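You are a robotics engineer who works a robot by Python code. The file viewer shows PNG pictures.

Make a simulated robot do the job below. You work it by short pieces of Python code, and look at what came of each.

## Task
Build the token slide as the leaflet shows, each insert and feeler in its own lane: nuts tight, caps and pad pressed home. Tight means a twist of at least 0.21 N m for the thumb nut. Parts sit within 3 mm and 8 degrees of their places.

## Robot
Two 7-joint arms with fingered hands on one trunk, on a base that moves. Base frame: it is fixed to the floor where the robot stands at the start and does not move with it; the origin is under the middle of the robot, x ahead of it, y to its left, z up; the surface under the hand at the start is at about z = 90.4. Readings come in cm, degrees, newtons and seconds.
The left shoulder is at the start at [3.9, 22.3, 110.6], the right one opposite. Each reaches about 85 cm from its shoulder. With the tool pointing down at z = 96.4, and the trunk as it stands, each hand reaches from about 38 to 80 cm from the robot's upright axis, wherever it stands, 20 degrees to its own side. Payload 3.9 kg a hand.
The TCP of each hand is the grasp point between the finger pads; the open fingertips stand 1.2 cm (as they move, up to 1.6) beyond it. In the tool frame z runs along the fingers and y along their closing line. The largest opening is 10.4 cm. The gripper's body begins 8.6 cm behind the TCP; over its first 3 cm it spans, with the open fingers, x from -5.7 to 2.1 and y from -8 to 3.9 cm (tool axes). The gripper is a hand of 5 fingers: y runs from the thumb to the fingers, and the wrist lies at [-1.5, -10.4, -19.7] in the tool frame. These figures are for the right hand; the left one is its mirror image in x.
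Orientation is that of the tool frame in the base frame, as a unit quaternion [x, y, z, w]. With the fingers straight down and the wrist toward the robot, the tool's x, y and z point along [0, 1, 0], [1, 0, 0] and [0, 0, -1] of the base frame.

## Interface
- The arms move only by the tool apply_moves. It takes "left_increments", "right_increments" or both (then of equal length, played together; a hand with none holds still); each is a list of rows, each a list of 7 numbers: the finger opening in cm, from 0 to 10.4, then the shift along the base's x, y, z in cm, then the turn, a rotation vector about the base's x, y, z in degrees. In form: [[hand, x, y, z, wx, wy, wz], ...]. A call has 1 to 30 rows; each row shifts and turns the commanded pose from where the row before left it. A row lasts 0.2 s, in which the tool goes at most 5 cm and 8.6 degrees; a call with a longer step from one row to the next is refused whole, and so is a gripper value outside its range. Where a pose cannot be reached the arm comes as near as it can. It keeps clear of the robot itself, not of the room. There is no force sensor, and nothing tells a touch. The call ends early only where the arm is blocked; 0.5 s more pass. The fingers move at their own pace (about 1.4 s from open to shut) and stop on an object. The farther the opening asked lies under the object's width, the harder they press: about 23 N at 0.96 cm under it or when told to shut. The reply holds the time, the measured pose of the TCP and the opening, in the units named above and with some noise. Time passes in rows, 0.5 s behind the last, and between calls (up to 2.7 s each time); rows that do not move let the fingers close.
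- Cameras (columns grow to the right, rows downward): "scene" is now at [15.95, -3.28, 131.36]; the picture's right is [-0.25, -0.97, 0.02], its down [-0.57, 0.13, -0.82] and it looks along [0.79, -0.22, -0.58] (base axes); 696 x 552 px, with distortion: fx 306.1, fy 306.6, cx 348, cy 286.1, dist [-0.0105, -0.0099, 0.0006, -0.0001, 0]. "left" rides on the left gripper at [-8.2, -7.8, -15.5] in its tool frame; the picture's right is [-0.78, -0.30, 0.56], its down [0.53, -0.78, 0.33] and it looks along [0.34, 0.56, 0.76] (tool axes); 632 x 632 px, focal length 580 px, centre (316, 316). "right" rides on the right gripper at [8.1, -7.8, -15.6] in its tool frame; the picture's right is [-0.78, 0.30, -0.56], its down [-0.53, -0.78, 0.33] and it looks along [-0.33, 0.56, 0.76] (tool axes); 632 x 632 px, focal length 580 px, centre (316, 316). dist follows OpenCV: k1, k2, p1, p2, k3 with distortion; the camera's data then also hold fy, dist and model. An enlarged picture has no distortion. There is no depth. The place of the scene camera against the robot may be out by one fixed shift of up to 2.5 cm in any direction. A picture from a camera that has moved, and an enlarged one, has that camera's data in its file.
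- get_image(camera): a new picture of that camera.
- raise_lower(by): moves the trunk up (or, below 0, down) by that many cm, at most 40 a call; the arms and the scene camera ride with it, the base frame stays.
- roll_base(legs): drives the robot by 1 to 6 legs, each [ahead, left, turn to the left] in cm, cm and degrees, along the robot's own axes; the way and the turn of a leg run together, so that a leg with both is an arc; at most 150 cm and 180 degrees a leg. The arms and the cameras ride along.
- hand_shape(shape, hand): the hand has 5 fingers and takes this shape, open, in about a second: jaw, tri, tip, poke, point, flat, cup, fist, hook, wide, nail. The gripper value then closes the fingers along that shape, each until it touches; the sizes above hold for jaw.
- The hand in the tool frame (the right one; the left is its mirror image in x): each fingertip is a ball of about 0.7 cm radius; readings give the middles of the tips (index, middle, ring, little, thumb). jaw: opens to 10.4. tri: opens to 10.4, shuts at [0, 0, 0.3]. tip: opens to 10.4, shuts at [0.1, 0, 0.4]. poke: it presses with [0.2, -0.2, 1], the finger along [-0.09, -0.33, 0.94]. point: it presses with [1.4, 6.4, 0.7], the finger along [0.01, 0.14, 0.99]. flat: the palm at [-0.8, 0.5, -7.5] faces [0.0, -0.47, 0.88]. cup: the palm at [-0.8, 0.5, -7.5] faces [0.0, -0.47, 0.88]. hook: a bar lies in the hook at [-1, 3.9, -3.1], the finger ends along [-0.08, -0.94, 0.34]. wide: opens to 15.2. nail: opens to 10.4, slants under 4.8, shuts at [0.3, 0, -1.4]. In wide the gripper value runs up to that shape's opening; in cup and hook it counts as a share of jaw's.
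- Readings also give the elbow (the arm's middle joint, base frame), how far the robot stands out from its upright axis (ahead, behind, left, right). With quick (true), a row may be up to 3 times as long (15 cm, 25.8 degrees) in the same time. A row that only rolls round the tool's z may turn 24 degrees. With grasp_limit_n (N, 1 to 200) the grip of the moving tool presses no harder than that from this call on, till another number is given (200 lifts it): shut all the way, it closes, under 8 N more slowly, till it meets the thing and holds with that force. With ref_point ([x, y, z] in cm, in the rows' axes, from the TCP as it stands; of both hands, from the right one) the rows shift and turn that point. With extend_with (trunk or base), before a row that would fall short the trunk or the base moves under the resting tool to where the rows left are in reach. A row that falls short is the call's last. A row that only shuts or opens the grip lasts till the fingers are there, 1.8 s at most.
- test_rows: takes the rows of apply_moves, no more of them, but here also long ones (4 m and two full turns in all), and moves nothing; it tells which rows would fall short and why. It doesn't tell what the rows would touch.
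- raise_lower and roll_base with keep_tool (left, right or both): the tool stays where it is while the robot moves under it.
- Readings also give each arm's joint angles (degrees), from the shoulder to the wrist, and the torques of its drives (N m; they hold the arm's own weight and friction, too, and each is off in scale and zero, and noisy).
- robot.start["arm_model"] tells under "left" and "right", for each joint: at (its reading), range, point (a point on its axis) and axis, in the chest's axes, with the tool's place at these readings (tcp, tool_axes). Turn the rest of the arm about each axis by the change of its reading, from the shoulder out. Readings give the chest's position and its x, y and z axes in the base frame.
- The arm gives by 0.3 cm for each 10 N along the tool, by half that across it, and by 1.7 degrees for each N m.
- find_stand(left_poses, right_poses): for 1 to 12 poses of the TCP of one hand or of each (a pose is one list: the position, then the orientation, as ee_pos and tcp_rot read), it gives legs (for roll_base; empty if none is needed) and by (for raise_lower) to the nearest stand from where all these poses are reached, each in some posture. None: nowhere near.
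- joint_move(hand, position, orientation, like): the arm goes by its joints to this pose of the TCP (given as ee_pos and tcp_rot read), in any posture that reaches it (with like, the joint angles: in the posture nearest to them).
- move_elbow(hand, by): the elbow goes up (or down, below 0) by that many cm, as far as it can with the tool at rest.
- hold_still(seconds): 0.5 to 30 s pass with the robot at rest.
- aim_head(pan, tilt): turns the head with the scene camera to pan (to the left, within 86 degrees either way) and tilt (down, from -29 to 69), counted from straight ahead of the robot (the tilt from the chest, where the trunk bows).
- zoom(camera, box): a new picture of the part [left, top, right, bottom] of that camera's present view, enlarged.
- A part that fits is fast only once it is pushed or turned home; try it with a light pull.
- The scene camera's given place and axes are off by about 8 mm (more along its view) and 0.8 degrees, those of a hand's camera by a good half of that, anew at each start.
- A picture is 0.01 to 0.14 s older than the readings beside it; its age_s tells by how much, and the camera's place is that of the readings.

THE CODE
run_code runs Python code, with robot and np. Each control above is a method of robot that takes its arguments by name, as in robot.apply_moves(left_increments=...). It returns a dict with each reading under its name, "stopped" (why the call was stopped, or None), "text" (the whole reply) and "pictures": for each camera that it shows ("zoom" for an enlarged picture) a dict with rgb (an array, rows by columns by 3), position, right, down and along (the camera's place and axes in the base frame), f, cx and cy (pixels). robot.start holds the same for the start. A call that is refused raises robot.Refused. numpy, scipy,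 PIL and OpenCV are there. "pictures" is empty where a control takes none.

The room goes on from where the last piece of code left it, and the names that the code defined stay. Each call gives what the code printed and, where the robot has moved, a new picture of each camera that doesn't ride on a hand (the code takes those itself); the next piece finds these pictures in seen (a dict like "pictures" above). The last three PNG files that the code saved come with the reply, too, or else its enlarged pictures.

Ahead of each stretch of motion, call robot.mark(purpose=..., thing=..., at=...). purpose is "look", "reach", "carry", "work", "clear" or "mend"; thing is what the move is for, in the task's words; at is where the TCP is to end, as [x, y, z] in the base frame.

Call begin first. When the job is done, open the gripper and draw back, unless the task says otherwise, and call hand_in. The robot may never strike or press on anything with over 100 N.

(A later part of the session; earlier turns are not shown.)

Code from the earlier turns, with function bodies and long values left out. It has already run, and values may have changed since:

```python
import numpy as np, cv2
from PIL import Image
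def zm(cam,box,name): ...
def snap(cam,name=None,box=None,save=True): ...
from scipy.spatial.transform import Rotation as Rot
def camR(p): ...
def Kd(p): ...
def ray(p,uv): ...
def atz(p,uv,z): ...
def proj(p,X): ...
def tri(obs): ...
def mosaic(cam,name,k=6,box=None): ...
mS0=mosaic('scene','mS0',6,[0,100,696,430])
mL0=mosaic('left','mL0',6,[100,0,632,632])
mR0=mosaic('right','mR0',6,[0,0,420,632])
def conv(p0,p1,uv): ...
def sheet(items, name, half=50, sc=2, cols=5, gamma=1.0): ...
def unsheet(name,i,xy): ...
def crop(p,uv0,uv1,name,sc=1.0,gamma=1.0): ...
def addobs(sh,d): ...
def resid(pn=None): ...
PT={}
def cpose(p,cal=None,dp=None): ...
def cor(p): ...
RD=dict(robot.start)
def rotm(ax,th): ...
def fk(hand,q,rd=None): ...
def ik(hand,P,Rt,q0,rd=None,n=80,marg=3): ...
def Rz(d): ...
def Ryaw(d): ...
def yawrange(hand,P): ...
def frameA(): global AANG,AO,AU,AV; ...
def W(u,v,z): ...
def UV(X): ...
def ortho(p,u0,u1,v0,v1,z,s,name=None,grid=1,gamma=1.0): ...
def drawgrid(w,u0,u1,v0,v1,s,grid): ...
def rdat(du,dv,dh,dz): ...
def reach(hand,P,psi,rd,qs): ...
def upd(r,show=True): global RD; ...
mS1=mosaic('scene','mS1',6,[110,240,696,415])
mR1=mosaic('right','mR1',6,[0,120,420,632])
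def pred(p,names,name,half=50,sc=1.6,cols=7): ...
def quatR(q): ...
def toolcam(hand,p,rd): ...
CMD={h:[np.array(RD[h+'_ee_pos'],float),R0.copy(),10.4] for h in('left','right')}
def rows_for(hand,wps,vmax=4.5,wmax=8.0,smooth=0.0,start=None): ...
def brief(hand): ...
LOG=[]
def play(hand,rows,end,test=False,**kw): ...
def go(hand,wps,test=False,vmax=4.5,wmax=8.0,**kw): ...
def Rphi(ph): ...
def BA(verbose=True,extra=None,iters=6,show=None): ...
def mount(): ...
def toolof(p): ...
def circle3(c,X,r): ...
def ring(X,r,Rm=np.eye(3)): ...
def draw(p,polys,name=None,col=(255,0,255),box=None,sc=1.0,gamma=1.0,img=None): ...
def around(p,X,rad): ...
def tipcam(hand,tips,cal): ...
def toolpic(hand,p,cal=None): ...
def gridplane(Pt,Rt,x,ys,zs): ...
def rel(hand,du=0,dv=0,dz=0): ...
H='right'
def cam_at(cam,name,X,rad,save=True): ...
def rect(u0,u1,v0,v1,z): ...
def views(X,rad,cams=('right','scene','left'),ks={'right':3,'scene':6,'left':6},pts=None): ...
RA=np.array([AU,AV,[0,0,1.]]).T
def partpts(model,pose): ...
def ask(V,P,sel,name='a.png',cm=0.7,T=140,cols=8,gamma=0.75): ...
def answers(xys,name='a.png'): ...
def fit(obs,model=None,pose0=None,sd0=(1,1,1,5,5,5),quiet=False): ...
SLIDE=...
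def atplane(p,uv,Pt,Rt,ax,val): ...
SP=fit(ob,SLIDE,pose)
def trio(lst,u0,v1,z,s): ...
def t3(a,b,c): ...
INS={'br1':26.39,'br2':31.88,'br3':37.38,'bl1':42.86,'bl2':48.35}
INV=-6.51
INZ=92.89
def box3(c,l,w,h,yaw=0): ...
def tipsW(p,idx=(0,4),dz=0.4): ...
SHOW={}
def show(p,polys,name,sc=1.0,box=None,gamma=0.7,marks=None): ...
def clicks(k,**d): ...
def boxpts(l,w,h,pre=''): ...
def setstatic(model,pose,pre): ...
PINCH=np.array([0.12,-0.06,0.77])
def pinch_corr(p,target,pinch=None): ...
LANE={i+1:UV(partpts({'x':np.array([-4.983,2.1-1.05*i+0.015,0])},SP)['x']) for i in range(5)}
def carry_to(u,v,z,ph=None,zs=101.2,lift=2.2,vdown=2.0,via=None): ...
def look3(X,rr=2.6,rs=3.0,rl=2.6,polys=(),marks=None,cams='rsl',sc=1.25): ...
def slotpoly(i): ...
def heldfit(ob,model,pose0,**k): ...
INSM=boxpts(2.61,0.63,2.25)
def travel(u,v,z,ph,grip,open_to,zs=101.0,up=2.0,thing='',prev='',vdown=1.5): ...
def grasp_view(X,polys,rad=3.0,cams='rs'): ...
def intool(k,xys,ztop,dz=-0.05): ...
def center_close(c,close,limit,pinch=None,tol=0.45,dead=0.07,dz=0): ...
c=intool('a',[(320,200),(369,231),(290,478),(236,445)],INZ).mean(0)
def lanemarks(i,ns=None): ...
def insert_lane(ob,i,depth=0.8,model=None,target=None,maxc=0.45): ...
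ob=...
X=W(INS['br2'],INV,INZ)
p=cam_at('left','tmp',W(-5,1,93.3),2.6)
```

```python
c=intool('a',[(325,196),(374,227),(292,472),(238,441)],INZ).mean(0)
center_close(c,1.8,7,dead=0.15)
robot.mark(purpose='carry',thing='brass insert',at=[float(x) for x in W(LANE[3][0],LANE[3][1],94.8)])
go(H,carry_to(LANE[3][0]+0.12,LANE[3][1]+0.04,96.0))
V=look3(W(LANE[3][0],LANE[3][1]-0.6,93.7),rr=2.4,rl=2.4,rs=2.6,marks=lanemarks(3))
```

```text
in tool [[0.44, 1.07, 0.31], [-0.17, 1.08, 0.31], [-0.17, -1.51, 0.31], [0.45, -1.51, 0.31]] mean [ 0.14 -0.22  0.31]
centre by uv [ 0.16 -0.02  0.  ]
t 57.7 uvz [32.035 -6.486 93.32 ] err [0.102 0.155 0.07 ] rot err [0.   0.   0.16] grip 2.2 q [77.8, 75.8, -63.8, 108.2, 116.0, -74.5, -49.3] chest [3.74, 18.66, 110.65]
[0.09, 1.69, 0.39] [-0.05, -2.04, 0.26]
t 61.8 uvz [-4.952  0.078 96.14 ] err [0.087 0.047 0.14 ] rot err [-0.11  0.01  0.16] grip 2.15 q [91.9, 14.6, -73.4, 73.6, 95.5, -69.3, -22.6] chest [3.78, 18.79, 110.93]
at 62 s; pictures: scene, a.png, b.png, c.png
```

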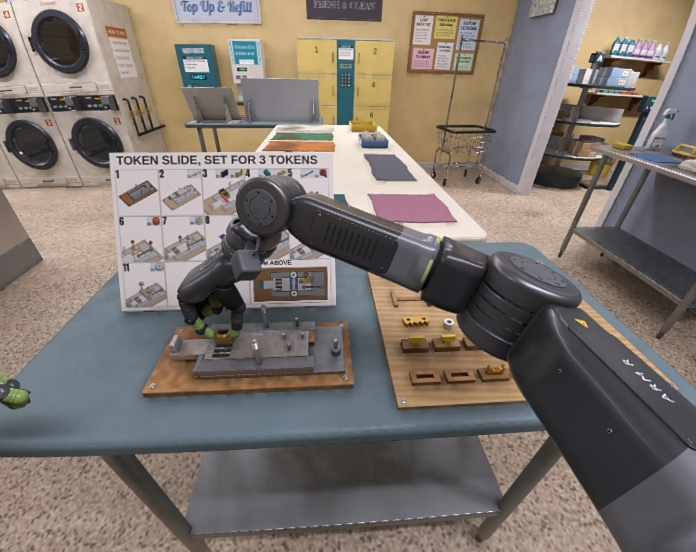

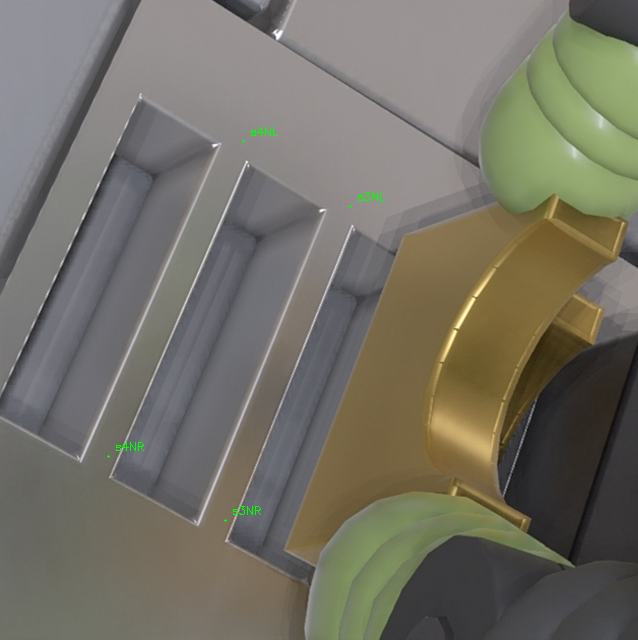

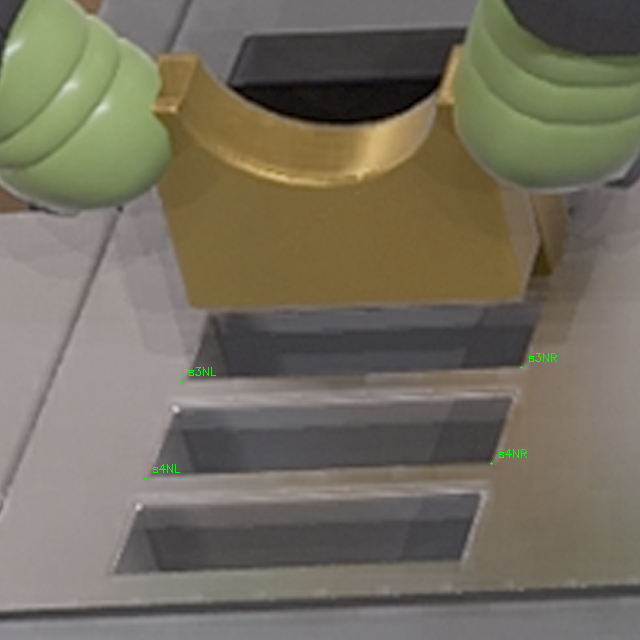

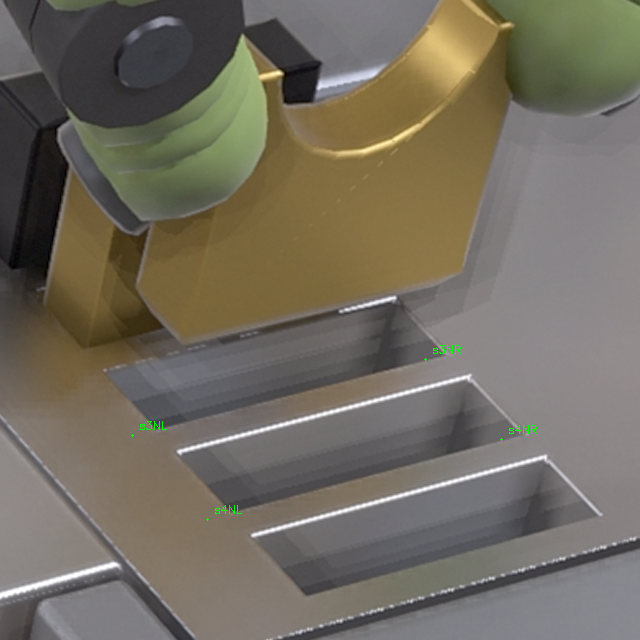

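```python
BRM=boxpts(2.61,0.63,2.33)
ob=clicks('a',s3NL=(353,227),s3NR=(227,541),s4NL=(247,161),s4NR=(110,476),s4FL=(326,209),s4FR=(198,524),s5NL=(140,95),s5FR=(80,460),NL=(557,194),nl=(403,236),nr=(285,549))
ob+=clicks('b',s3NL=(184,381),s3NR=(524,366),s4NL=(148,476),s4NR=(493,461),s4FR=(517,395),s5NL=(112,575),nl=(192,309),nr=(522,299))
ob+=clicks('c',s3FL=(104,371),s3NR=(447,356),s4FL=(177,451),s4FR=(471,375),s5FL=(251,535),s5FR=(547,456),s5NR=(603,515),nl=(184,344),nr=(463,272),fl=(136,285),NR=(514,25))
insert_lane(ob,3,model=BRM,depth=0.85)
V=look3(W(LANE[3][0],LANE[3][1]-0.3,93.3),cams='l',rr=2.4,rl=2.4)
```

```text
pose [-4.792  0.106 95.725 -0.247  2.376  1.668] sd [0.017 0.018 0.014 0.432 0.451 0.468]
res r.s3NL:0.01 r.s3NR:0.03 r.s4NL:0.02 r.s4NR:0.03 r.s4FL:0.04 r.s4FR:0.04 r.s5NL:0.02 r.s5FR:0.03 r.NL:0.08 r.nl:0.03 r.nr:0.03 s.s3NL:0.02 s.s3NR:0.01 s.s4NL:0.01 s.s4NR:0.01 s.s4FR:0.02 s.s5NL:0.02 s.nl:0.02 s.nr:0.03 l.s3FL:0.00 l.s3NR:0.04 l.s4FL:0.02 l.s4FR:0.01 l.s5FL:0.02 l.s5FR:0.01 l.s5NR:0.02 l.nl:0.03 l.nr:0.09 l.fl:0.07 l.NR:0.14
r110 [-0.132  0.117  0.11  -0.082  0.029  0.003]
s110 [-0.009  0.007 -0.001  0.018  0.01  -0.001]
l110 [-0.011  0.159  0.002  0.077 -0.014  0.12 ]
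bottom [-4.889  0.093 93.397] corr [-0.121 -0.132 -0.577]
t 63.3 uvz [-5.041  0.01  94.54 ] err [ 0.142  0.003 -0.033] rot err [-0.22  0.14  0.17] grip 2.14 q [90.5, 14.9, -74.2, 74.8, 93.7, -67.7, -20.9] chest [3.78, 18.79, 110.93]
[-0.09, 1.71, 0.29] [-0.05, -2.04, 0.26]
at 63 s; pictures: scene, c.png
```

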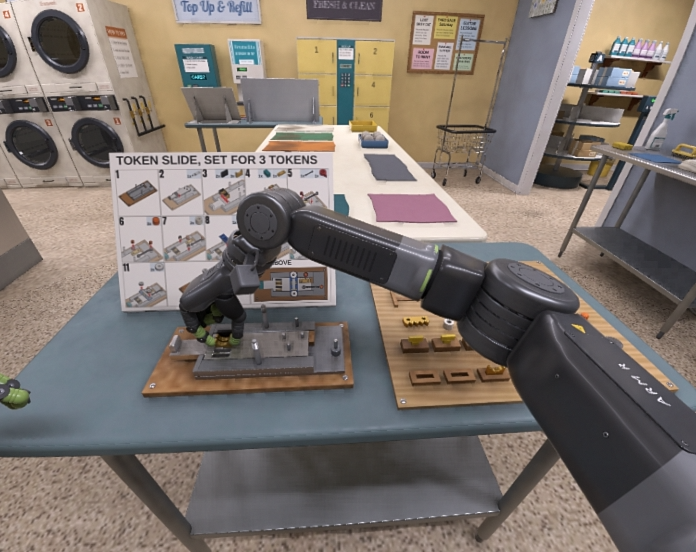

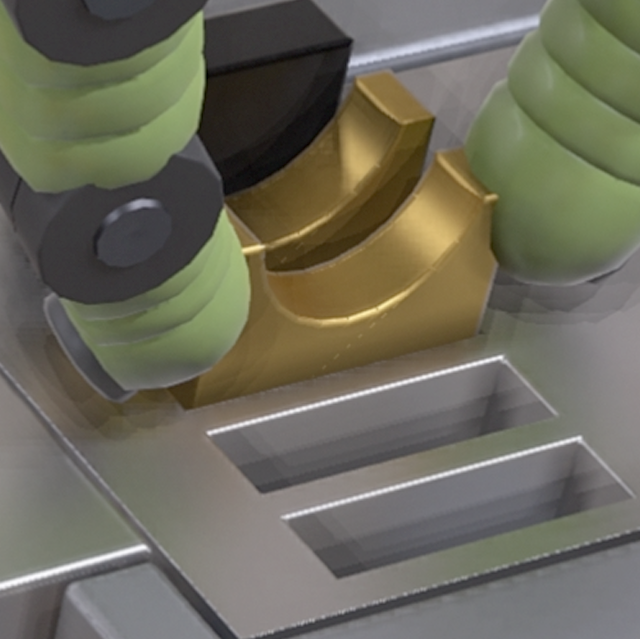

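```python
travel(INS['bl2']+0.22,INV-0.03,93.25,90,3.7,3.5,thing='black insert',prev='brass insert')
X=W(INS['bl2'],INV,INZ);V=grasp_view(X,[],cams='r')
p=cam_at('left','tmp',W(-5,0,93.3),2.6);show(p,[],'c.png',sc=0.7)
```

```text
t 65.3 uvz [-5.086 -0.019 96.69 ] err [0.122 0.053 0.117] rot err [-0.22  0.14  0.17] grip 3.5 q [92.2, 14.5, -73.1, 74.3, 94.6, -69.6, -20.3] chest [3.77, 18.79, 110.93]
t 70.0 uvz [48.444 -6.457 93.34 ] err [0.106 0.108 0.09 ] rot err [-0.01 -0.11 -0.19] grip 3.58 q [70.0, 88.1, -59.1, 90.4, 125.1, -86.3, -76.3] chest [3.51, 18.58, 111.09]
at 70 s; pictures: scene, a.png, c.png
```

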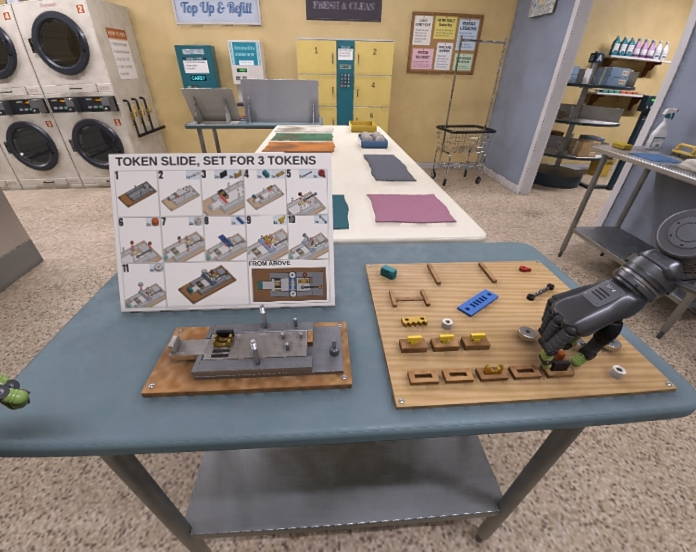

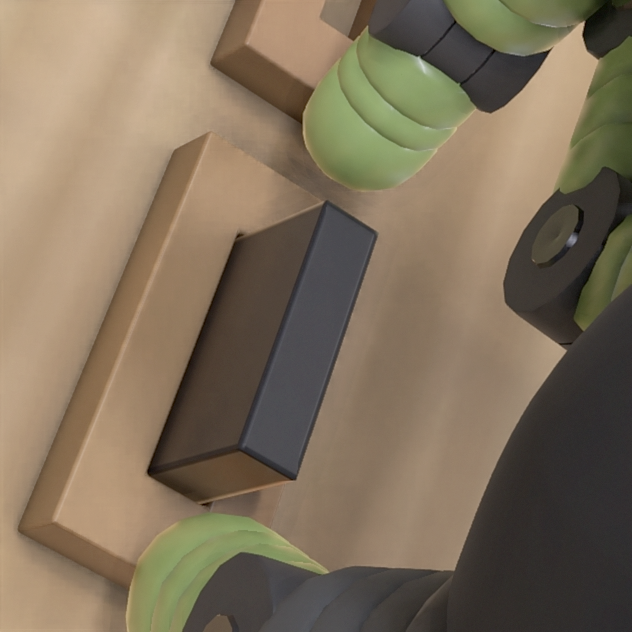

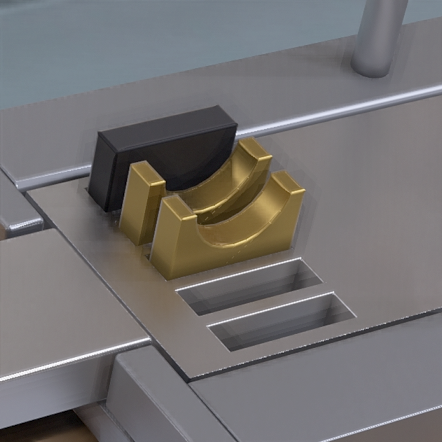

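```python
c=intool('a',[(327,200),(378,232),(296,480),(241,449)],INZ).mean(0)
center_close(c,1.8,7,dead=0.15)
robot.mark(purpose='carry',thing='black insert',at=[float(x) for x in W(LANE[4][0],LANE[4][1],94.7)])
go(H,carry_to(LANE[4][0]+0.04,LANE[4][1],96.0))
V=look3(W(LANE[4][0],LANE[4][1]-0.6,93.7),rr=2.4,rl=2.4,rs=2.6,marks=lanemarks(4))
```

```text
in tool [[0.55, 1.12, 0.31], [-0.09, 1.12, 0.31], [-0.1, -1.49, 0.31], [0.53, -1.49, 0.31]] mean [ 0.22 -0.18  0.31]
centre by uv [ 0.12 -0.1   0.  ]
t 71.3 uvz [48.428 -6.48  93.38 ] err [0.086 0.128 0.13 ] rot err [ 0.    0.   -0.19] grip 2.08 q [70.0, 88.1, -59.0, 90.5, 125.1, -86.3, -76.2] chest [3.51, 18.59, 111.09]
[0.08, 1.73, 0.39] [-0.02, -1.97, 0.37]
t 76.3 uvz [-5.19  -0.896 95.94 ] err [ 0.232  0.185 -0.06 ] rot err [-0.11  0.01 -0.19] grip 1.83 q [92.0, 15.2, -73.7, 76.5, 94.7, -68.8, -19.8] chest [3.65, 18.74, 110.9]
at 76 s; pictures: scene, a.png, b.png, c.png
```

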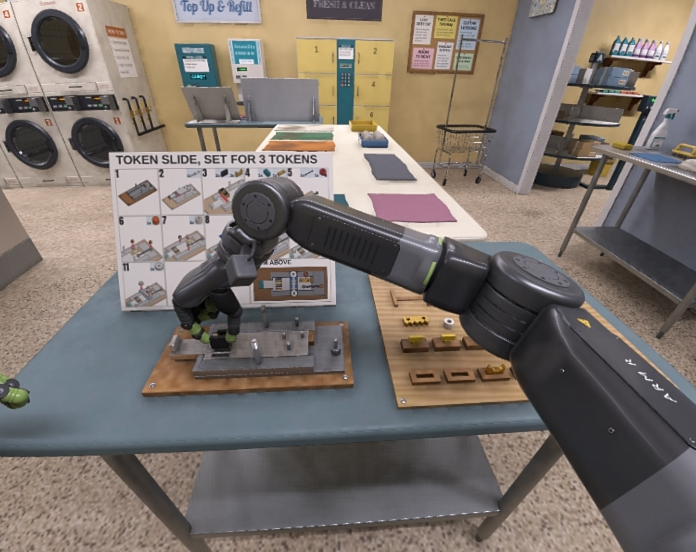

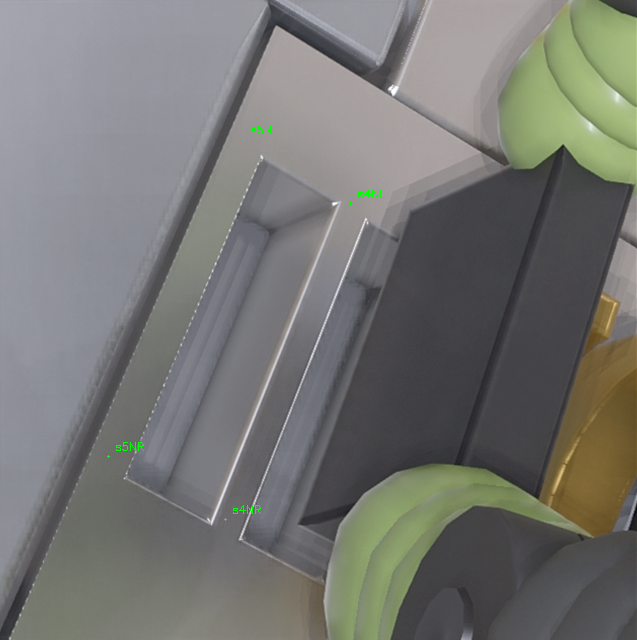

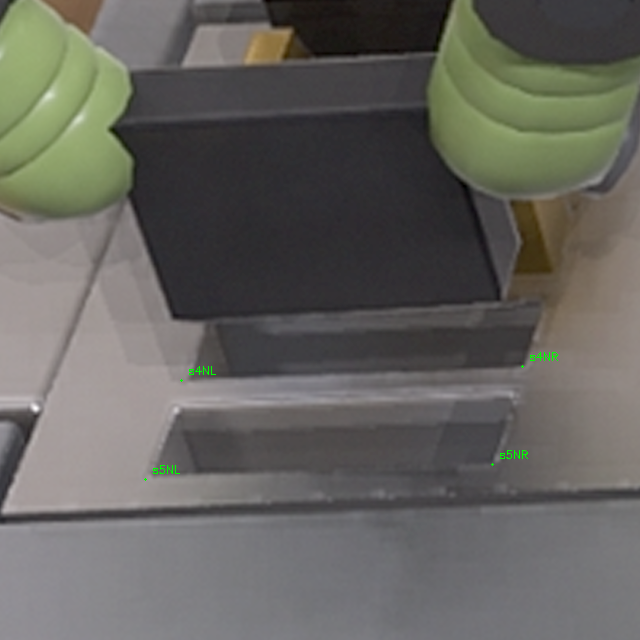

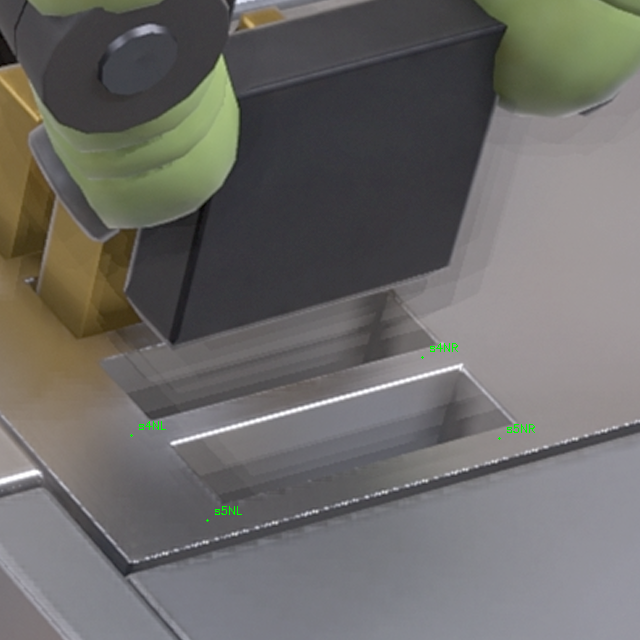

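```python
ob=clicks('a',s4NL=(366,219),s4NR=(239,539),s5NL=(262,155),s5NR=(125,478),s5FL=(340,202),s5FR=(211,524),NL=(563,146),nl=(412,211),nr=(299,523))
ob+=clicks('b',s4NL=(181,379),s4NR=(524,365),s4FR=(541,300),s5NL=(146,474),s5NR=(494,463),s5FR=(517,395),NL=(110,127),nl=(173,320),nr=(501,299))
ob+=clicks('c',s4FL=(100,361),s4NR=(441,344),s5FL=(171,443),s5FR=(463,365),s5NR=(516,424),nl=(173,345),nr=(449,266),fl=(124,291),NR=(505,27))
insert_lane(ob,4,depth=0.8)
V=look3(W(LANE[4][0],LANE[4][1]-0.3,93.3),cams='l',rr=2.4,rl=2.4)
```

```text
pose [-5.022 -1.102 95.713  0.836 -0.206  1.405] sd [0.015 0.017 0.014 0.411 0.43  0.455]
res r.s4NL:0.02 r.s4NR:0.04 r.s5NL:0.02 r.s5NR:0.02 r.s5FL:0.05 r.s5FR:0.04 r.NL:0.02 r.nl:0.02 r.nr:0.02 s.s4NL:0.02 s.s4NR:0.01 s.s4FR:0.03 s.s5NL:0.02 s.s5NR:0.01 s.s5FR:0.02 s.NL:0.05 s.nl:0.01 s.nr:0.02 l.s4FL:0.02 l.s4NR:0.03 l.s5FL:0.02 l.s5FR:0.01 l.s5NR:0.02 l.nl:0.03 l.nr:0.03 l.fl:0.04 l.NR:0.09
r113 [-0.145  0.122 -0.081 -0.009  0.043  0.002]
s113 [-0.013  0.012  0.006 -0.014  0.005  0.018]
l113 [-0.041  0.161 -0.036  0.067  0.03   0.085]
bottom [-5.015 -1.069 93.464] corr [ 0.011 -0.019 -0.65 ]
t 77.9 uvz [-4.921 -0.914 94.58 ] err [ 0.183 -0.068  0.03 ] rot err [-0.1   0.13  0.11] grip 2.07 q [90.4, 15.8, -74.3, 77.5, 93.4, -67.5, -19.0] chest [3.67, 18.78, 110.9]
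[0.0, 1.66, 0.4] [0.04, -1.9, 0.26]
at 78 s; pictures: scene, c.png
```

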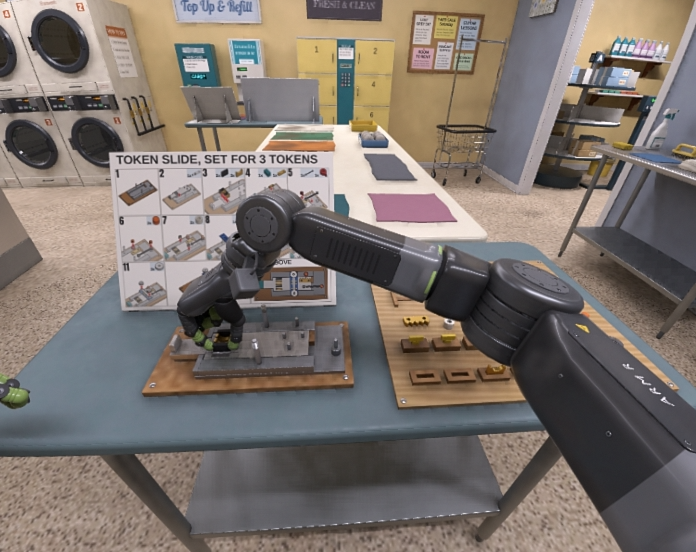

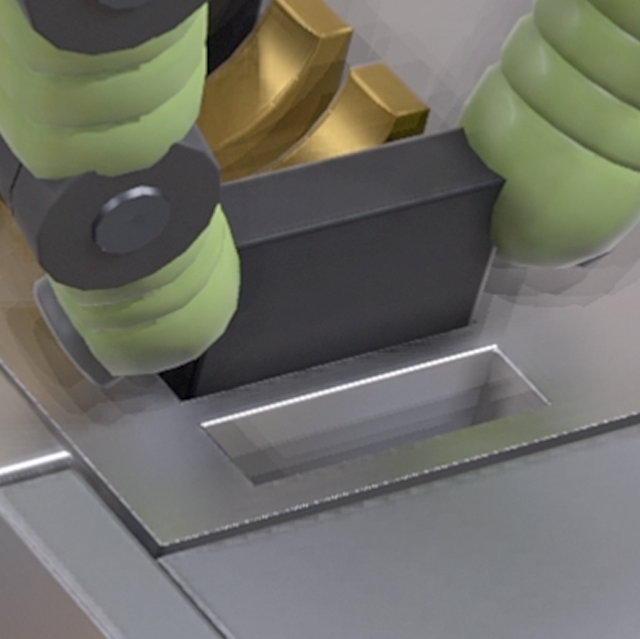

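```python
travel(INS['br3']+0.25,INV-0.05,93.25,90,3.7,3.3,thing='brass insert',prev='black insert')
X=W(INS['br3'],INV,INZ);V=grasp_view(X,[],cams='r')
```

```text
t 79.9 uvz [-5.071 -1.035 96.47 ] err [ 0.093  0.102 -0.08 ] rot err [-0.1   0.13  0.11] grip 3.4 q [92.1, 15.3, -73.3, 77.0, 94.2, -69.2, -18.5] chest [3.66, 18.75, 110.9]
t 84.5 uvz [37.564 -6.363 93.38 ] err [0.206 0.027 0.13 ] rot err [0.24 0.09 0.04] grip 3.73 q [72.7, 80.8, -59.8, 103.5, 119.7, -78.1, -58.4] chest [3.48, 18.54, 110.83]
at 84 s; pictures: scene, a.png
```

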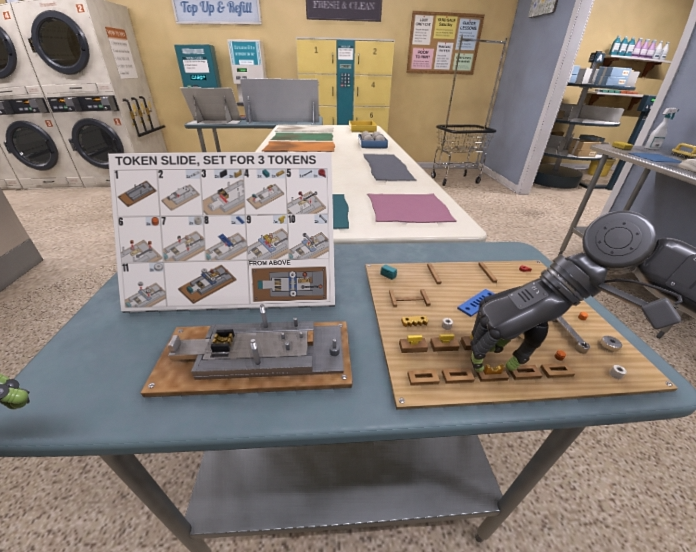

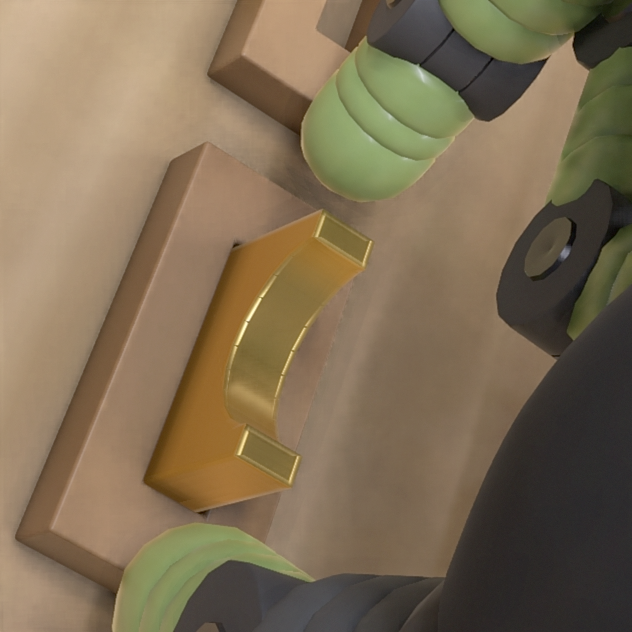

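```python
c=intool('a',[(324,210),(374,241),(292,488),(237,456)],INZ).mean(0)
center_close(c,1.8,7,dead=0.16)
robot.mark(purpose='carry',thing='brass insert',at=[float(x) for x in W(LANE[5][0],LANE[5][1],94.7)])
go(H,carry_to(LANE[5][0]+0.04,LANE[5][1],96.0))
setstatic({k:v for k,v in SLIDE.items()},SP,'z')
V=look3(W(LANE[5][0]-0.2,LANE[5][1]-0.6,93.7),rr=2.4,rl=2.5,rs=2.7,marks={n:PT[n] for n in('s5NL','s5NR','zqNL')})
```

```text
in tool [[0.52, 1.13, 0.31], [-0.11, 1.14, 0.31], [-0.12, -1.48, 0.31], [0.52, -1.48, 0.31]] mean [ 0.2  -0.17  0.31]
centre by uv [ 0.11 -0.08  0.  ]
t 86.0 uvz [37.556 -6.374 93.39 ] err [0.196 0.037 0.14 ] rot err [0.24 0.09 0.04] grip 2.12 q [72.7, 80.8, -59.8, 103.5, 119.7, -78.1, -58.4] chest [3.48, 18.54, 110.83]
[0.01, 1.77, 0.43] [-0.02, -1.94, 0.3]
t 90.6 uvz [-4.928 -1.924 96.02 ] err [ 0.204 -0.071  0.02 ] rot err [0.14 0.22 0.04] grip 2.11 q [91.4, 16.1, -73.5, 79.3, 94.1, -68.6, -17.9] chest [3.77, 18.74, 110.92]
at 91 s; pictures: scene, a.png, b.png, c.png
```

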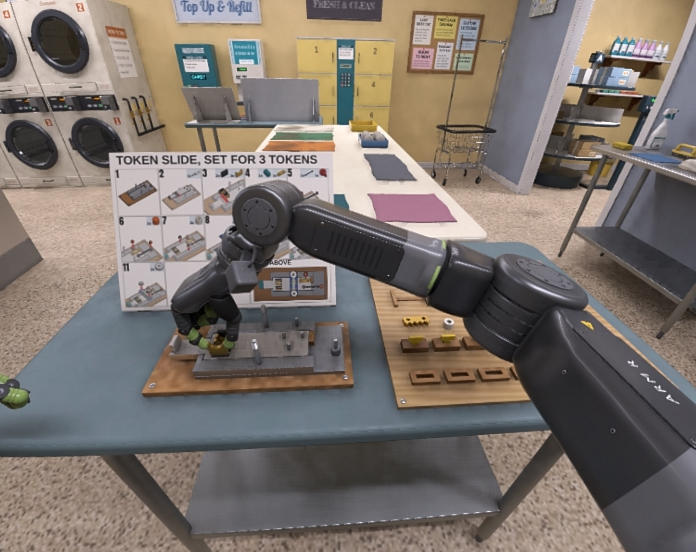

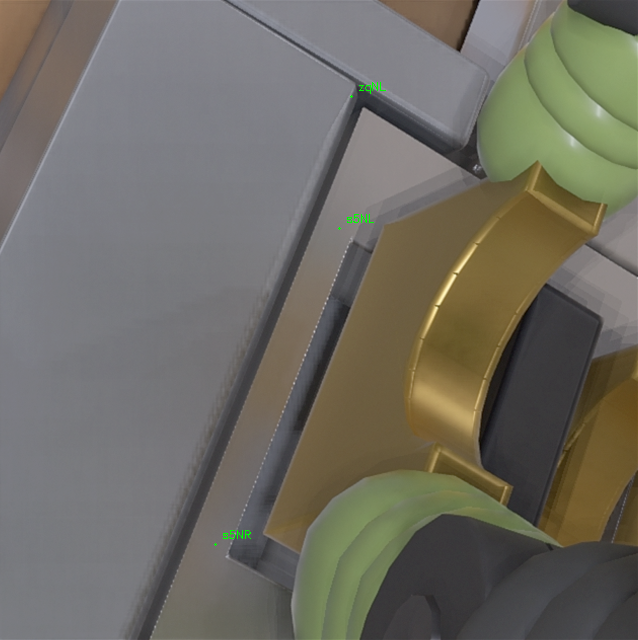

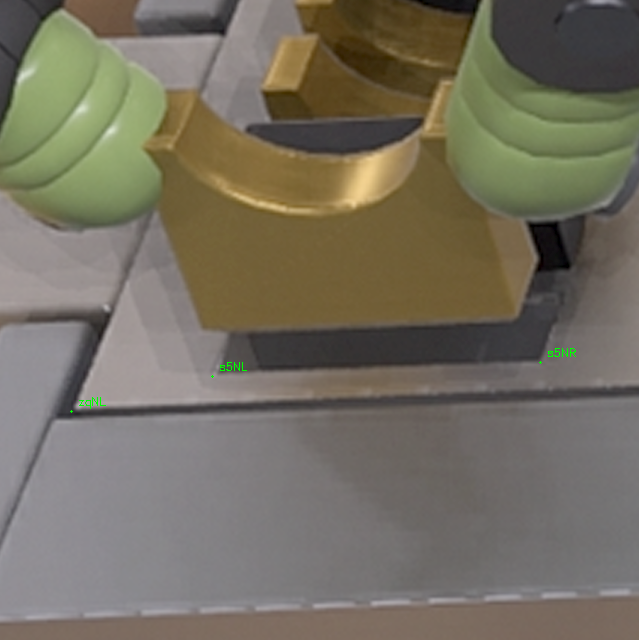

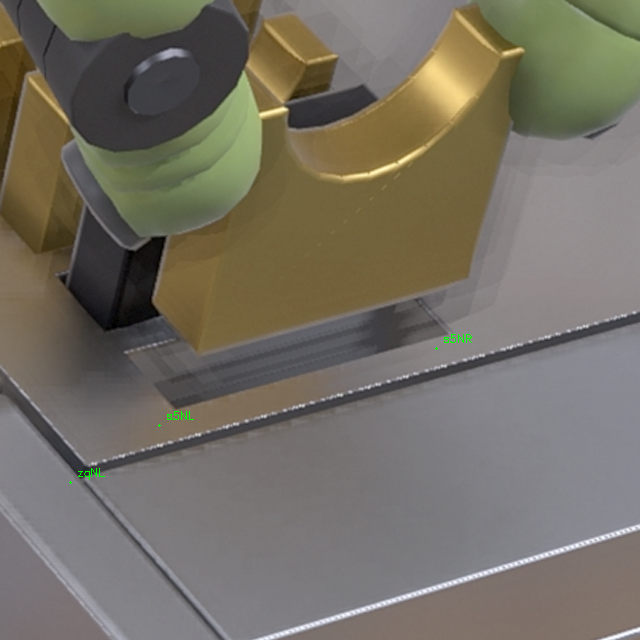

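```python
ob=clicks('a',s5NL=(351,238),s5NR=(226,558),zqNL=(363,105),NL=(539,162),FL=(607,204),nl=(384,224),nr=(264,533))
ob+=clicks('b',s5NL=(217,371),s5NR=(542,360),s5FR=(560,293),zqNL=(77,408),NL=(143,147),nl=(202,329),nr=(517,318))
ob+=clicks('c',s5FL=(125,351),s5NL=(175,408),s5NR=(452,335),zqNL=(88,466),nl=(198,353),nr=(469,276),fl=(152,299),NR=(523,50))
insert_lane(ob,5,model=BRM,depth=0.85)
V=look3(W(LANE[5][0],LANE[5][1]-0.3,93.3),cams='l',rr=2.4,rl=2.4)
# pad and rack from the stored views
ims=[ortho(p,23,33,18,27,92.2,42,gamma=0.8) for p in (mR1,mL0,mS1)]
Image.fromarray(np.hstack(ims)).save('a.png')
ims=[ortho(p,24,34,3,9,91.39,42,gamma=0.8) for p in (mR1,mL0,mS1)]
Image.fromarray(np.hstack(ims)).save('b.png')
```

```text
pose [-4.995 -2.223 95.672  0.784  0.265 -0.056] sd [0.015 0.016 0.015 0.368 0.413 0.441]
res r.s5NL:0.01 r.s5NR:0.03 r.zqNL:0.02 r.NL:0.04 r.FL:0.03 r.nl:0.05 r.nr:0.02 s.s5NL:0.03 s.s5NR:0.01 s.s5FR:0.03 s.zqNL:0.02 s.NL:0.07 s.nl:0.03 s.nr:0.03 l.s5FL:0.02 l.s5NL:0.01 l.s5NR:0.03 l.zqNL:0.02 l.nl:0.03 l.nr:0.08 l.fl:0.04 l.NR:0.12
r116 [-0.12   0.054  0.01  -0.08   0.025  0.003]
s116 [-0.027  0.003  0.027  0.016  0.022  0.006]
l116 [-0.038  0.151 -0.034  0.117  0.015  0.055]
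bottom [-5.006 -2.191 93.342] corr [ 0.008  0.053 -0.534]
t 92.0 uvz [-4.996 -1.836 94.65 ] err [ 0.253 -0.003  0.034] rot err [0.14 0.22 0.04] grip 2.19 q [90.0, 16.1, -74.0, 79.4, 93.2, -67.6, -18.3] chest [3.77, 18.72, 110.92]
[0.01, 1.77, 0.43] [-0.02, -1.94, 0.3]
at 92 s; pictures: scene, c.png, a.png, b.png
```

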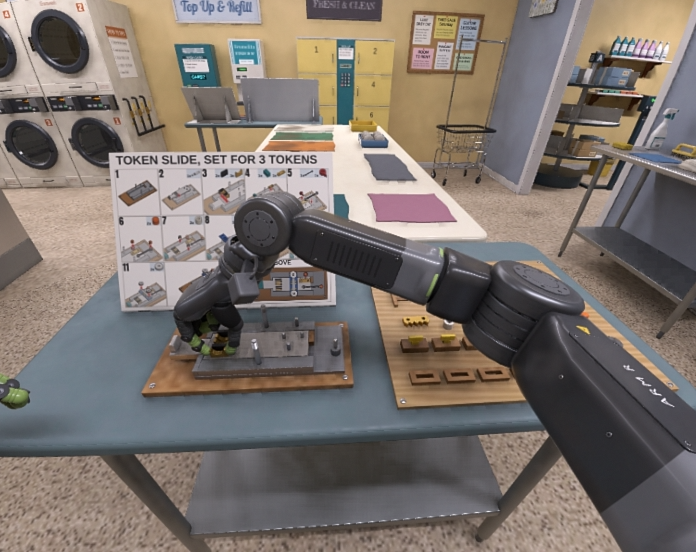

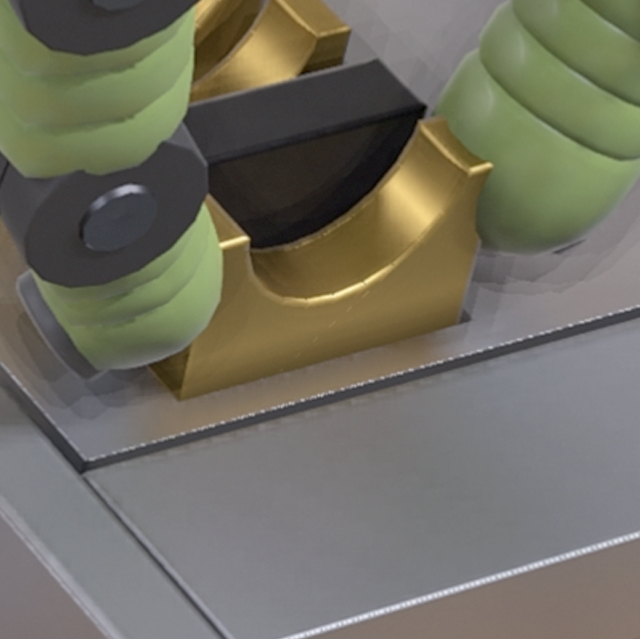

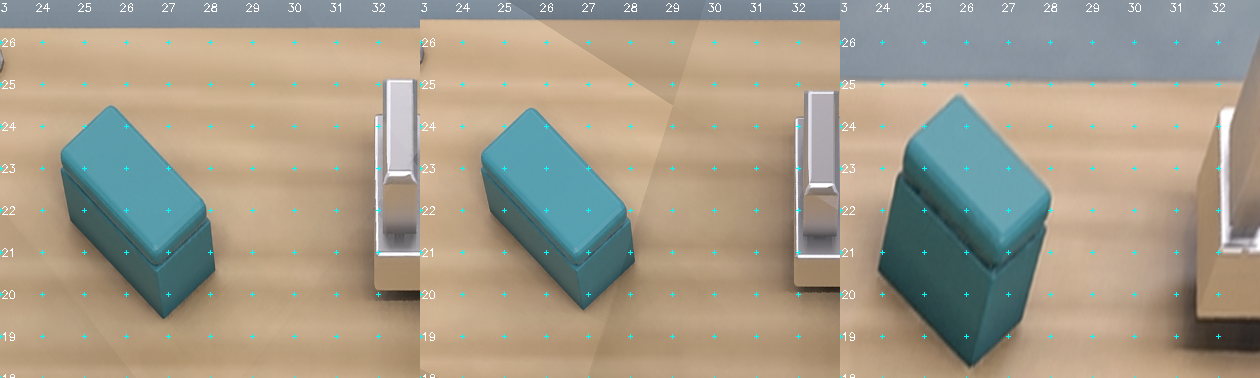

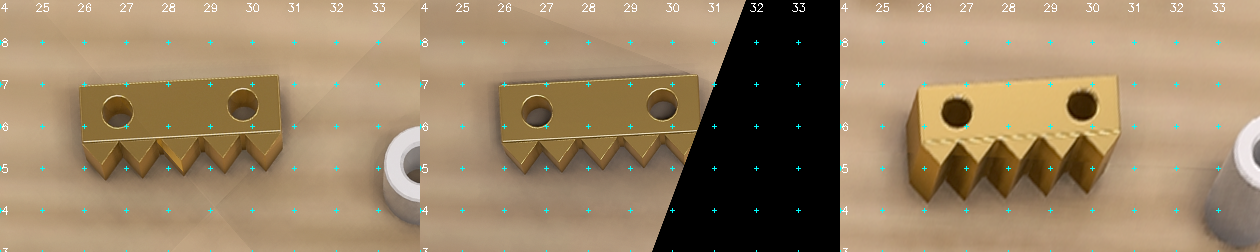

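```python
def t3(a,b,c): return trio([(p,xy) for p,xy in zip((mR1,mL0,mS1),(a,b,c)) if xy],23,27,92.2,42)
PN=t3((164,318),(164,310),(132,367));PR=t3((215,270),(214,262),(182,320));PLf=t3((70,221),(71,213),(39,270));PTp=t3((158,268),(158,268),(152,268))
print(PN,PR,PLf,PTp)
print('top',t3((110,106),(111,108),(118,95)))
a=PLf[0]-PN[0];b=PR[0]-PN[0];print(np.linalg.norm(a[:2]),np.linalg.norm(b[:2]),np.degrees(np.arctan2(a[1],a[0])),np.degrees(np.arctan2(b[1],b[0])),(PLf[0]+PR[0])/2)
T=W(-12.35,0,93.5)
V=look3(T,rs=3,rl=2.6,cams='sl',marks={n:PT[n] for n in('zqNL',)},polys=box3(W(-12.35,0,94.2),0.8,2.3,1.4))
ims=[ortho(p,30.5,35.5,19,26,93.8,70,gamma=0.8) for p in (mR0,mR1,mL0,mS0)]
Image.fromarray(np.hstack(ims)).save('a.png')
```

```text
(array([26.742, 20.633, 90.582]), 0.022) (array([27.988, 21.824, 90.569]), 0.023) (array([24.434, 23.024, 90.588]), 0.021) (array([26.717, 20.743, 92.066]), 0.073)
top (array([25.679, 24.17 , 92.551]), 0.012)
3.323258677626298 1.7235878075416888 133.9845515084076 43.72627543991421 [26.211 22.424 90.578]
at 92 s; pictures: b.png, c.png, a.png
```

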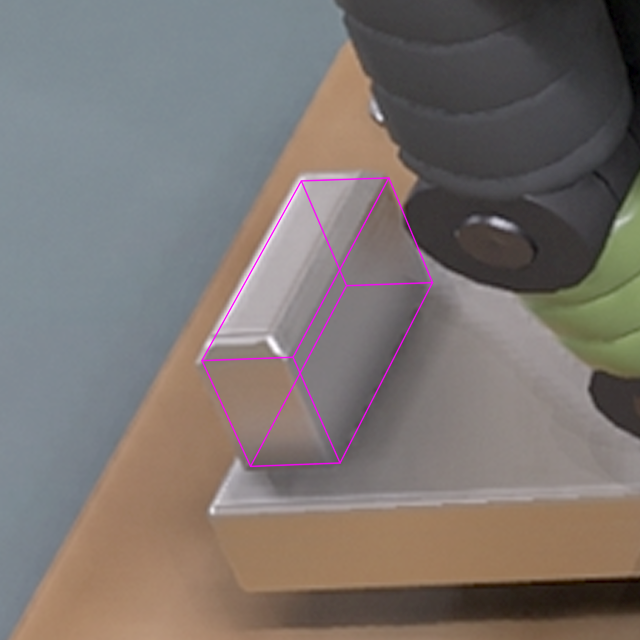

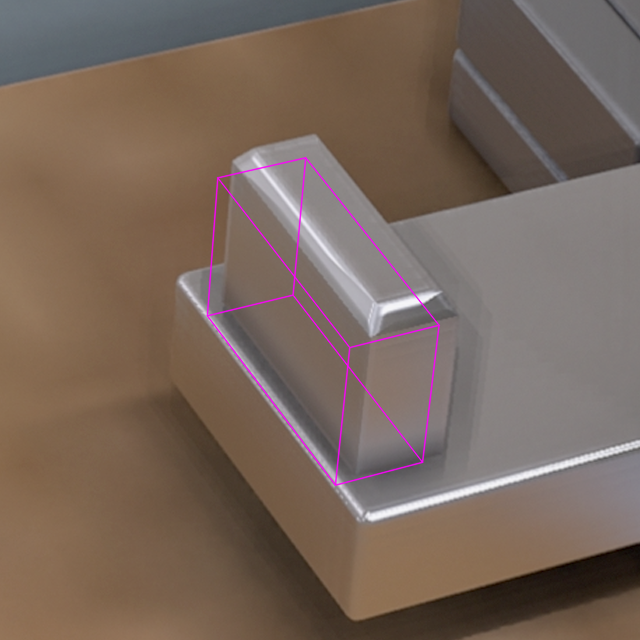

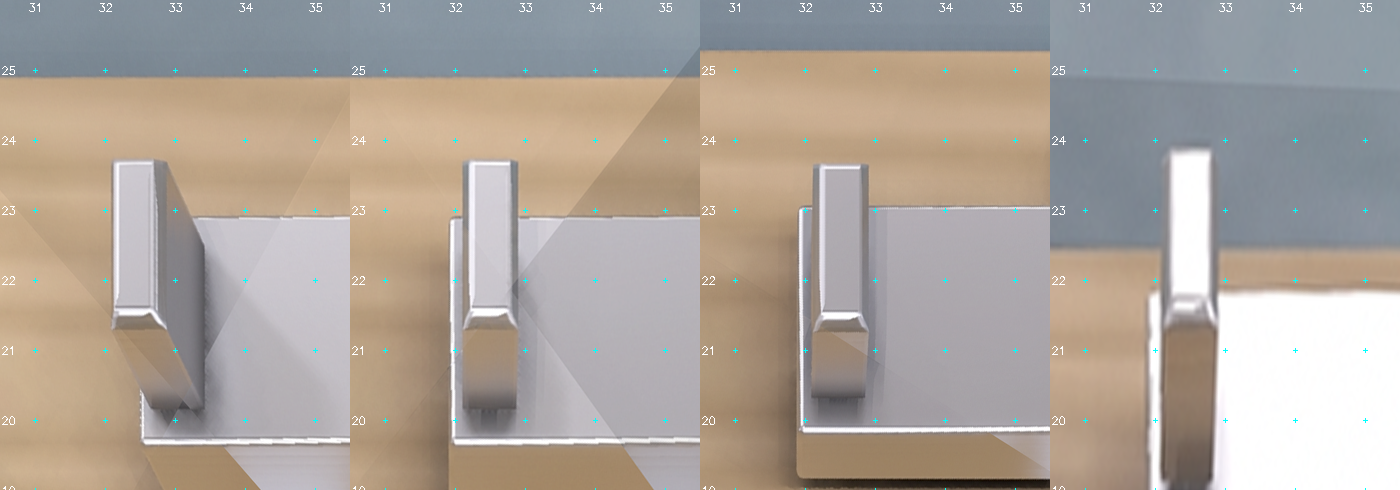

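```python
def curve(pts,ph1=None,g1=None,rot=(0.12,0.85),gr=(0.2,0.8),v0=1.0,v1=1.0,vmax=4.6,rad=3.0,R1=None,rv=None):
    """smooth path through uvz via-points from the commanded pose; returns waypoints one per row"""
    P=[UV(CMD[H][0])]+[np.array(p,float) for p in pts];D=[P[0]]
    for a,b,c in zip(P[:-2],P[1:-1],P[2:]):
        r=min(rad,np.linalg.norm(b-a)*0.45,np.linalg.norm(c-b)*0.45)
        s=b+(a-b)/np.linalg.norm(a-b)*r;e=b+(c-b)/np.linalg.norm(c-b)*r
        D+=[(1-t)**2*s+2*t*(1-t)*b+t*t*e for t in np.linspace(0,1,9)]
    D=np.array(D+[P[-1]]);S=np.r_[0,np.cumsum(np.linalg.norm(np.diff(D,axis=0),axis=1))];L=S[-1]
    Ra=CMD[H][1];Rb=R1 if R1 is not None else (Ra if ph1 is None else Rphi(ph1))
    if rv is None: rv=Rot.from_matrix(Rb@Ra.T).as_rotvec()
    g0=CMD[H][2];g1=g0 if g1 is None else g1
    fr=lambda s,ab:float(np.clip((s/L-ab[0])/(ab[1]-ab[0]),0,1))
    ss=np.linspace(0,L,2000);v=np.minimum(vmax,np.minimum(v0+0.7*ss,v1+0.45*(L-ss)))
    ang=np.degrees(np.linalg.norm(rv))
    if ang>0:
        m=(ss/L>rot[0]-0.03)&(ss/L<rot[1]+0.03);v[m]=np.minimum(v[m],8.0*L*(rot[1]-rot[0])/ang)
    T=np.r_[0,np.cumsum(np.diff(ss)/v[1:])];n=int(np.ceil(T[-1]))
    out=[]
    for t in np.linspace(0,T[-1],n+1)[1:]:
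        s=np.interp(t,T,ss);p=[np.interp(s,S,D[:,k]) for k in range(3)]
        out.append((W(*p),Rot.from_rotvec(rv*fr(s,rot)).as_matrix()@Ra,g0+(g1-g0)*fr(s,gr),5.0))
    return out
def release(open_to,thing,up=2.0,vup=1.2):
    robot.mark(purpose='clear',thing=thing,at=[float(x) for x in rel(H,0,0,up)])
    go(H,[(None,None,open_to),(rel(H,0,0,up),None,None,vup)])
def move(purpose,thing,pts,ph=None,g=None,test=False,at=None,**k):
    w=curve(pts,ph,g,**k)
    if not test: robot.mark(purpose=purpose,thing=thing,at=[float(x) for x in (w[-1][0] if at is None else W(*at))])
    return go(H,w,wmax=8.55,test=test)
release(3.2,'brass insert')
PAD=np.array([26.21,22.42]);s=UV(CMD[H][0])
move('reach','pad',[(s[0],s[1],101.5),(21,4,101.5),(PAD[0]+0.1,PAD[1],98.5),(PAD[0]+0.1,PAD[1],92.45)],43.9,4.6,rad=5)
X=W(*PAD,92.07);V=grasp_view(X,box3(X,3.33,1.73,1.52,133.9),rad=3.5)
p=cam_at('left','tmp',W(-5,0,93.3),3.2);show(p,[],'c.png',sc=0.8)
```

```text
t 93.7 uvz [-5.034 -2.057 96.4  ] err [ 0.043  0.077 -0.216] rot err [0.14 0.22 0.04] grip 3.21 q [91.6, 15.7, -72.9, 78.8, 94.1, -69.3, -17.9] chest [3.77, 18.75, 110.92]
t 97.3 uvz [26.297 22.389 92.44 ] err [-0.027  0.019 -0.01 ] rot err [-0.1   0.05 -0.07] grip 4.48 q [90.5, 33.8, -70.5, 44.7, 90.6, -64.6, -26.3] chest [3.75, 18.61, 110.73]
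at 97 s; pictures: scene, a.png, b.png, c.png
```

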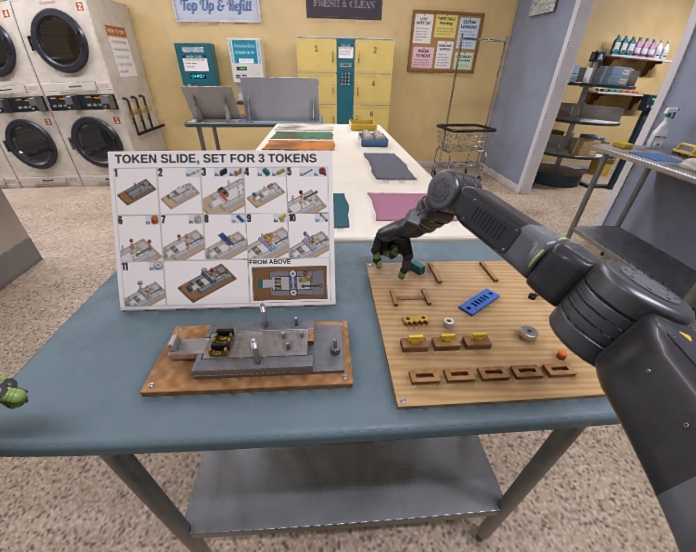

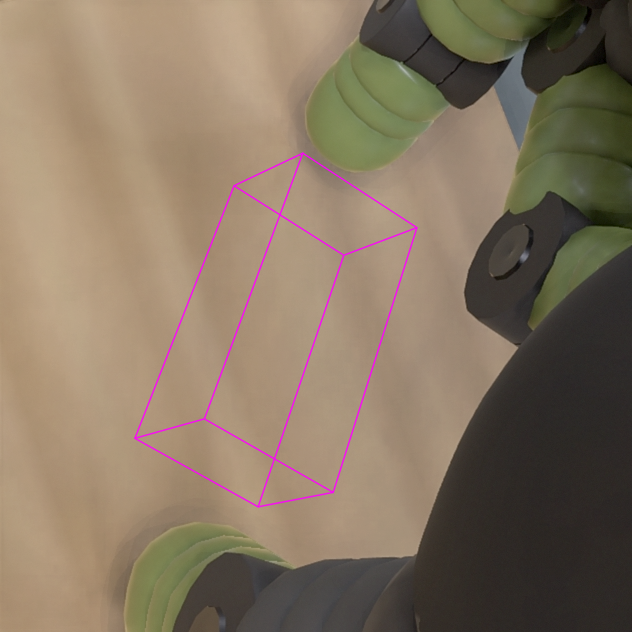

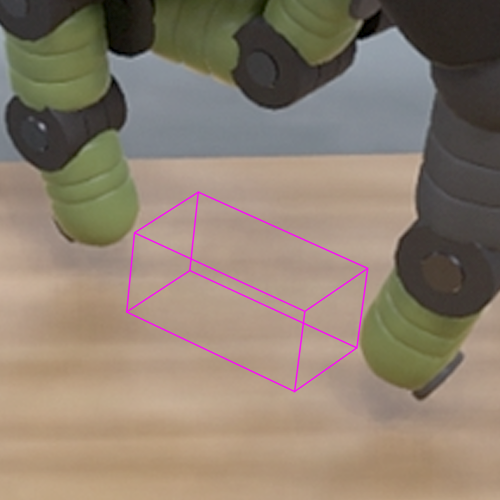

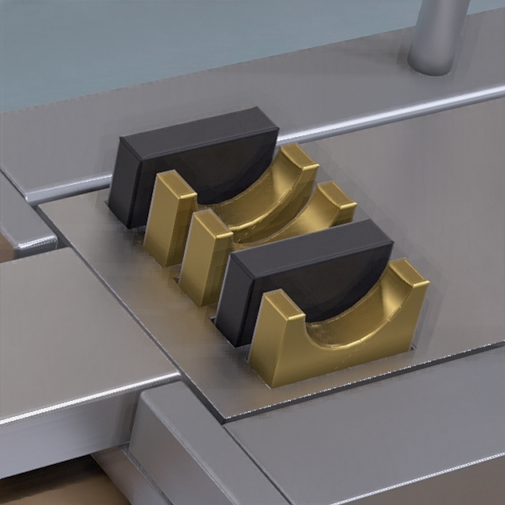

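```python
p2=cam_at('scene','s_pad',W(31,23,91.5),7);show(p2,[],'b.png',sc=1.5)
p3=cam_at('left','l_pad',W(31,23,91.5),7);show(p3,[],'c.png',sc=1.3)
p1=snap('right');Image.fromarray(p1['rgb']).save('a.png')
print(RD['right_fingertips'],RD['right_elbow'])
s=UV(LOG[-2][1][0]);sv=[x for x in CMD[H]];CMD[H]=[LOG[-2][1][0],LOG[-2][1][1],3.2]
w=curve([(s[0],s[1],101.5),(21,4,101.5),(PAD[0]+0.1,PAD[1],98.5),(PAD[0]+0.1,PAD[1],92.45)],43.9,4.6,rad=5);CMD[H]=sv
for x in w: print(UV(x[0]).round(1),round(x[2],1))
```

```text
[[-0.06, 3.0, 0.41], [-0.85, -0.34, -4.79], [-2.49, -0.7, -5.51], [-3.68, -0.87, -6.22], [0.02, -3.15, 0.3]] [35.84, -20.33, 108.48]
[-5.  -2.1 98. ] 3.2
[ -4.6  -2.  100.7] 3.2
[ -0.6  -1.1 101.5] 3.2
[  3.8  -0.  101.5] 3.3
[  8.1   1.  101.5] 3.5
[ 12.4   2.  101.5] 3.7
[ 16.8   3.  101.5] 3.9
[ 20.5   5.3 101.2] 4.1
[ 22.5   9.2 100.6] 4.2
[ 23.7  13.5 100. ] 4.4
[24.9 17.7 99.3] 4.6
[26.1 21.5 98.2] 4.6
[26.3 22.4 95.5] 4.6
[26.3 22.4 93.7] 4.6
[26.3 22.4 92.4] 4.6
at 97 s; pictures: b.png, c.png, a.png
```

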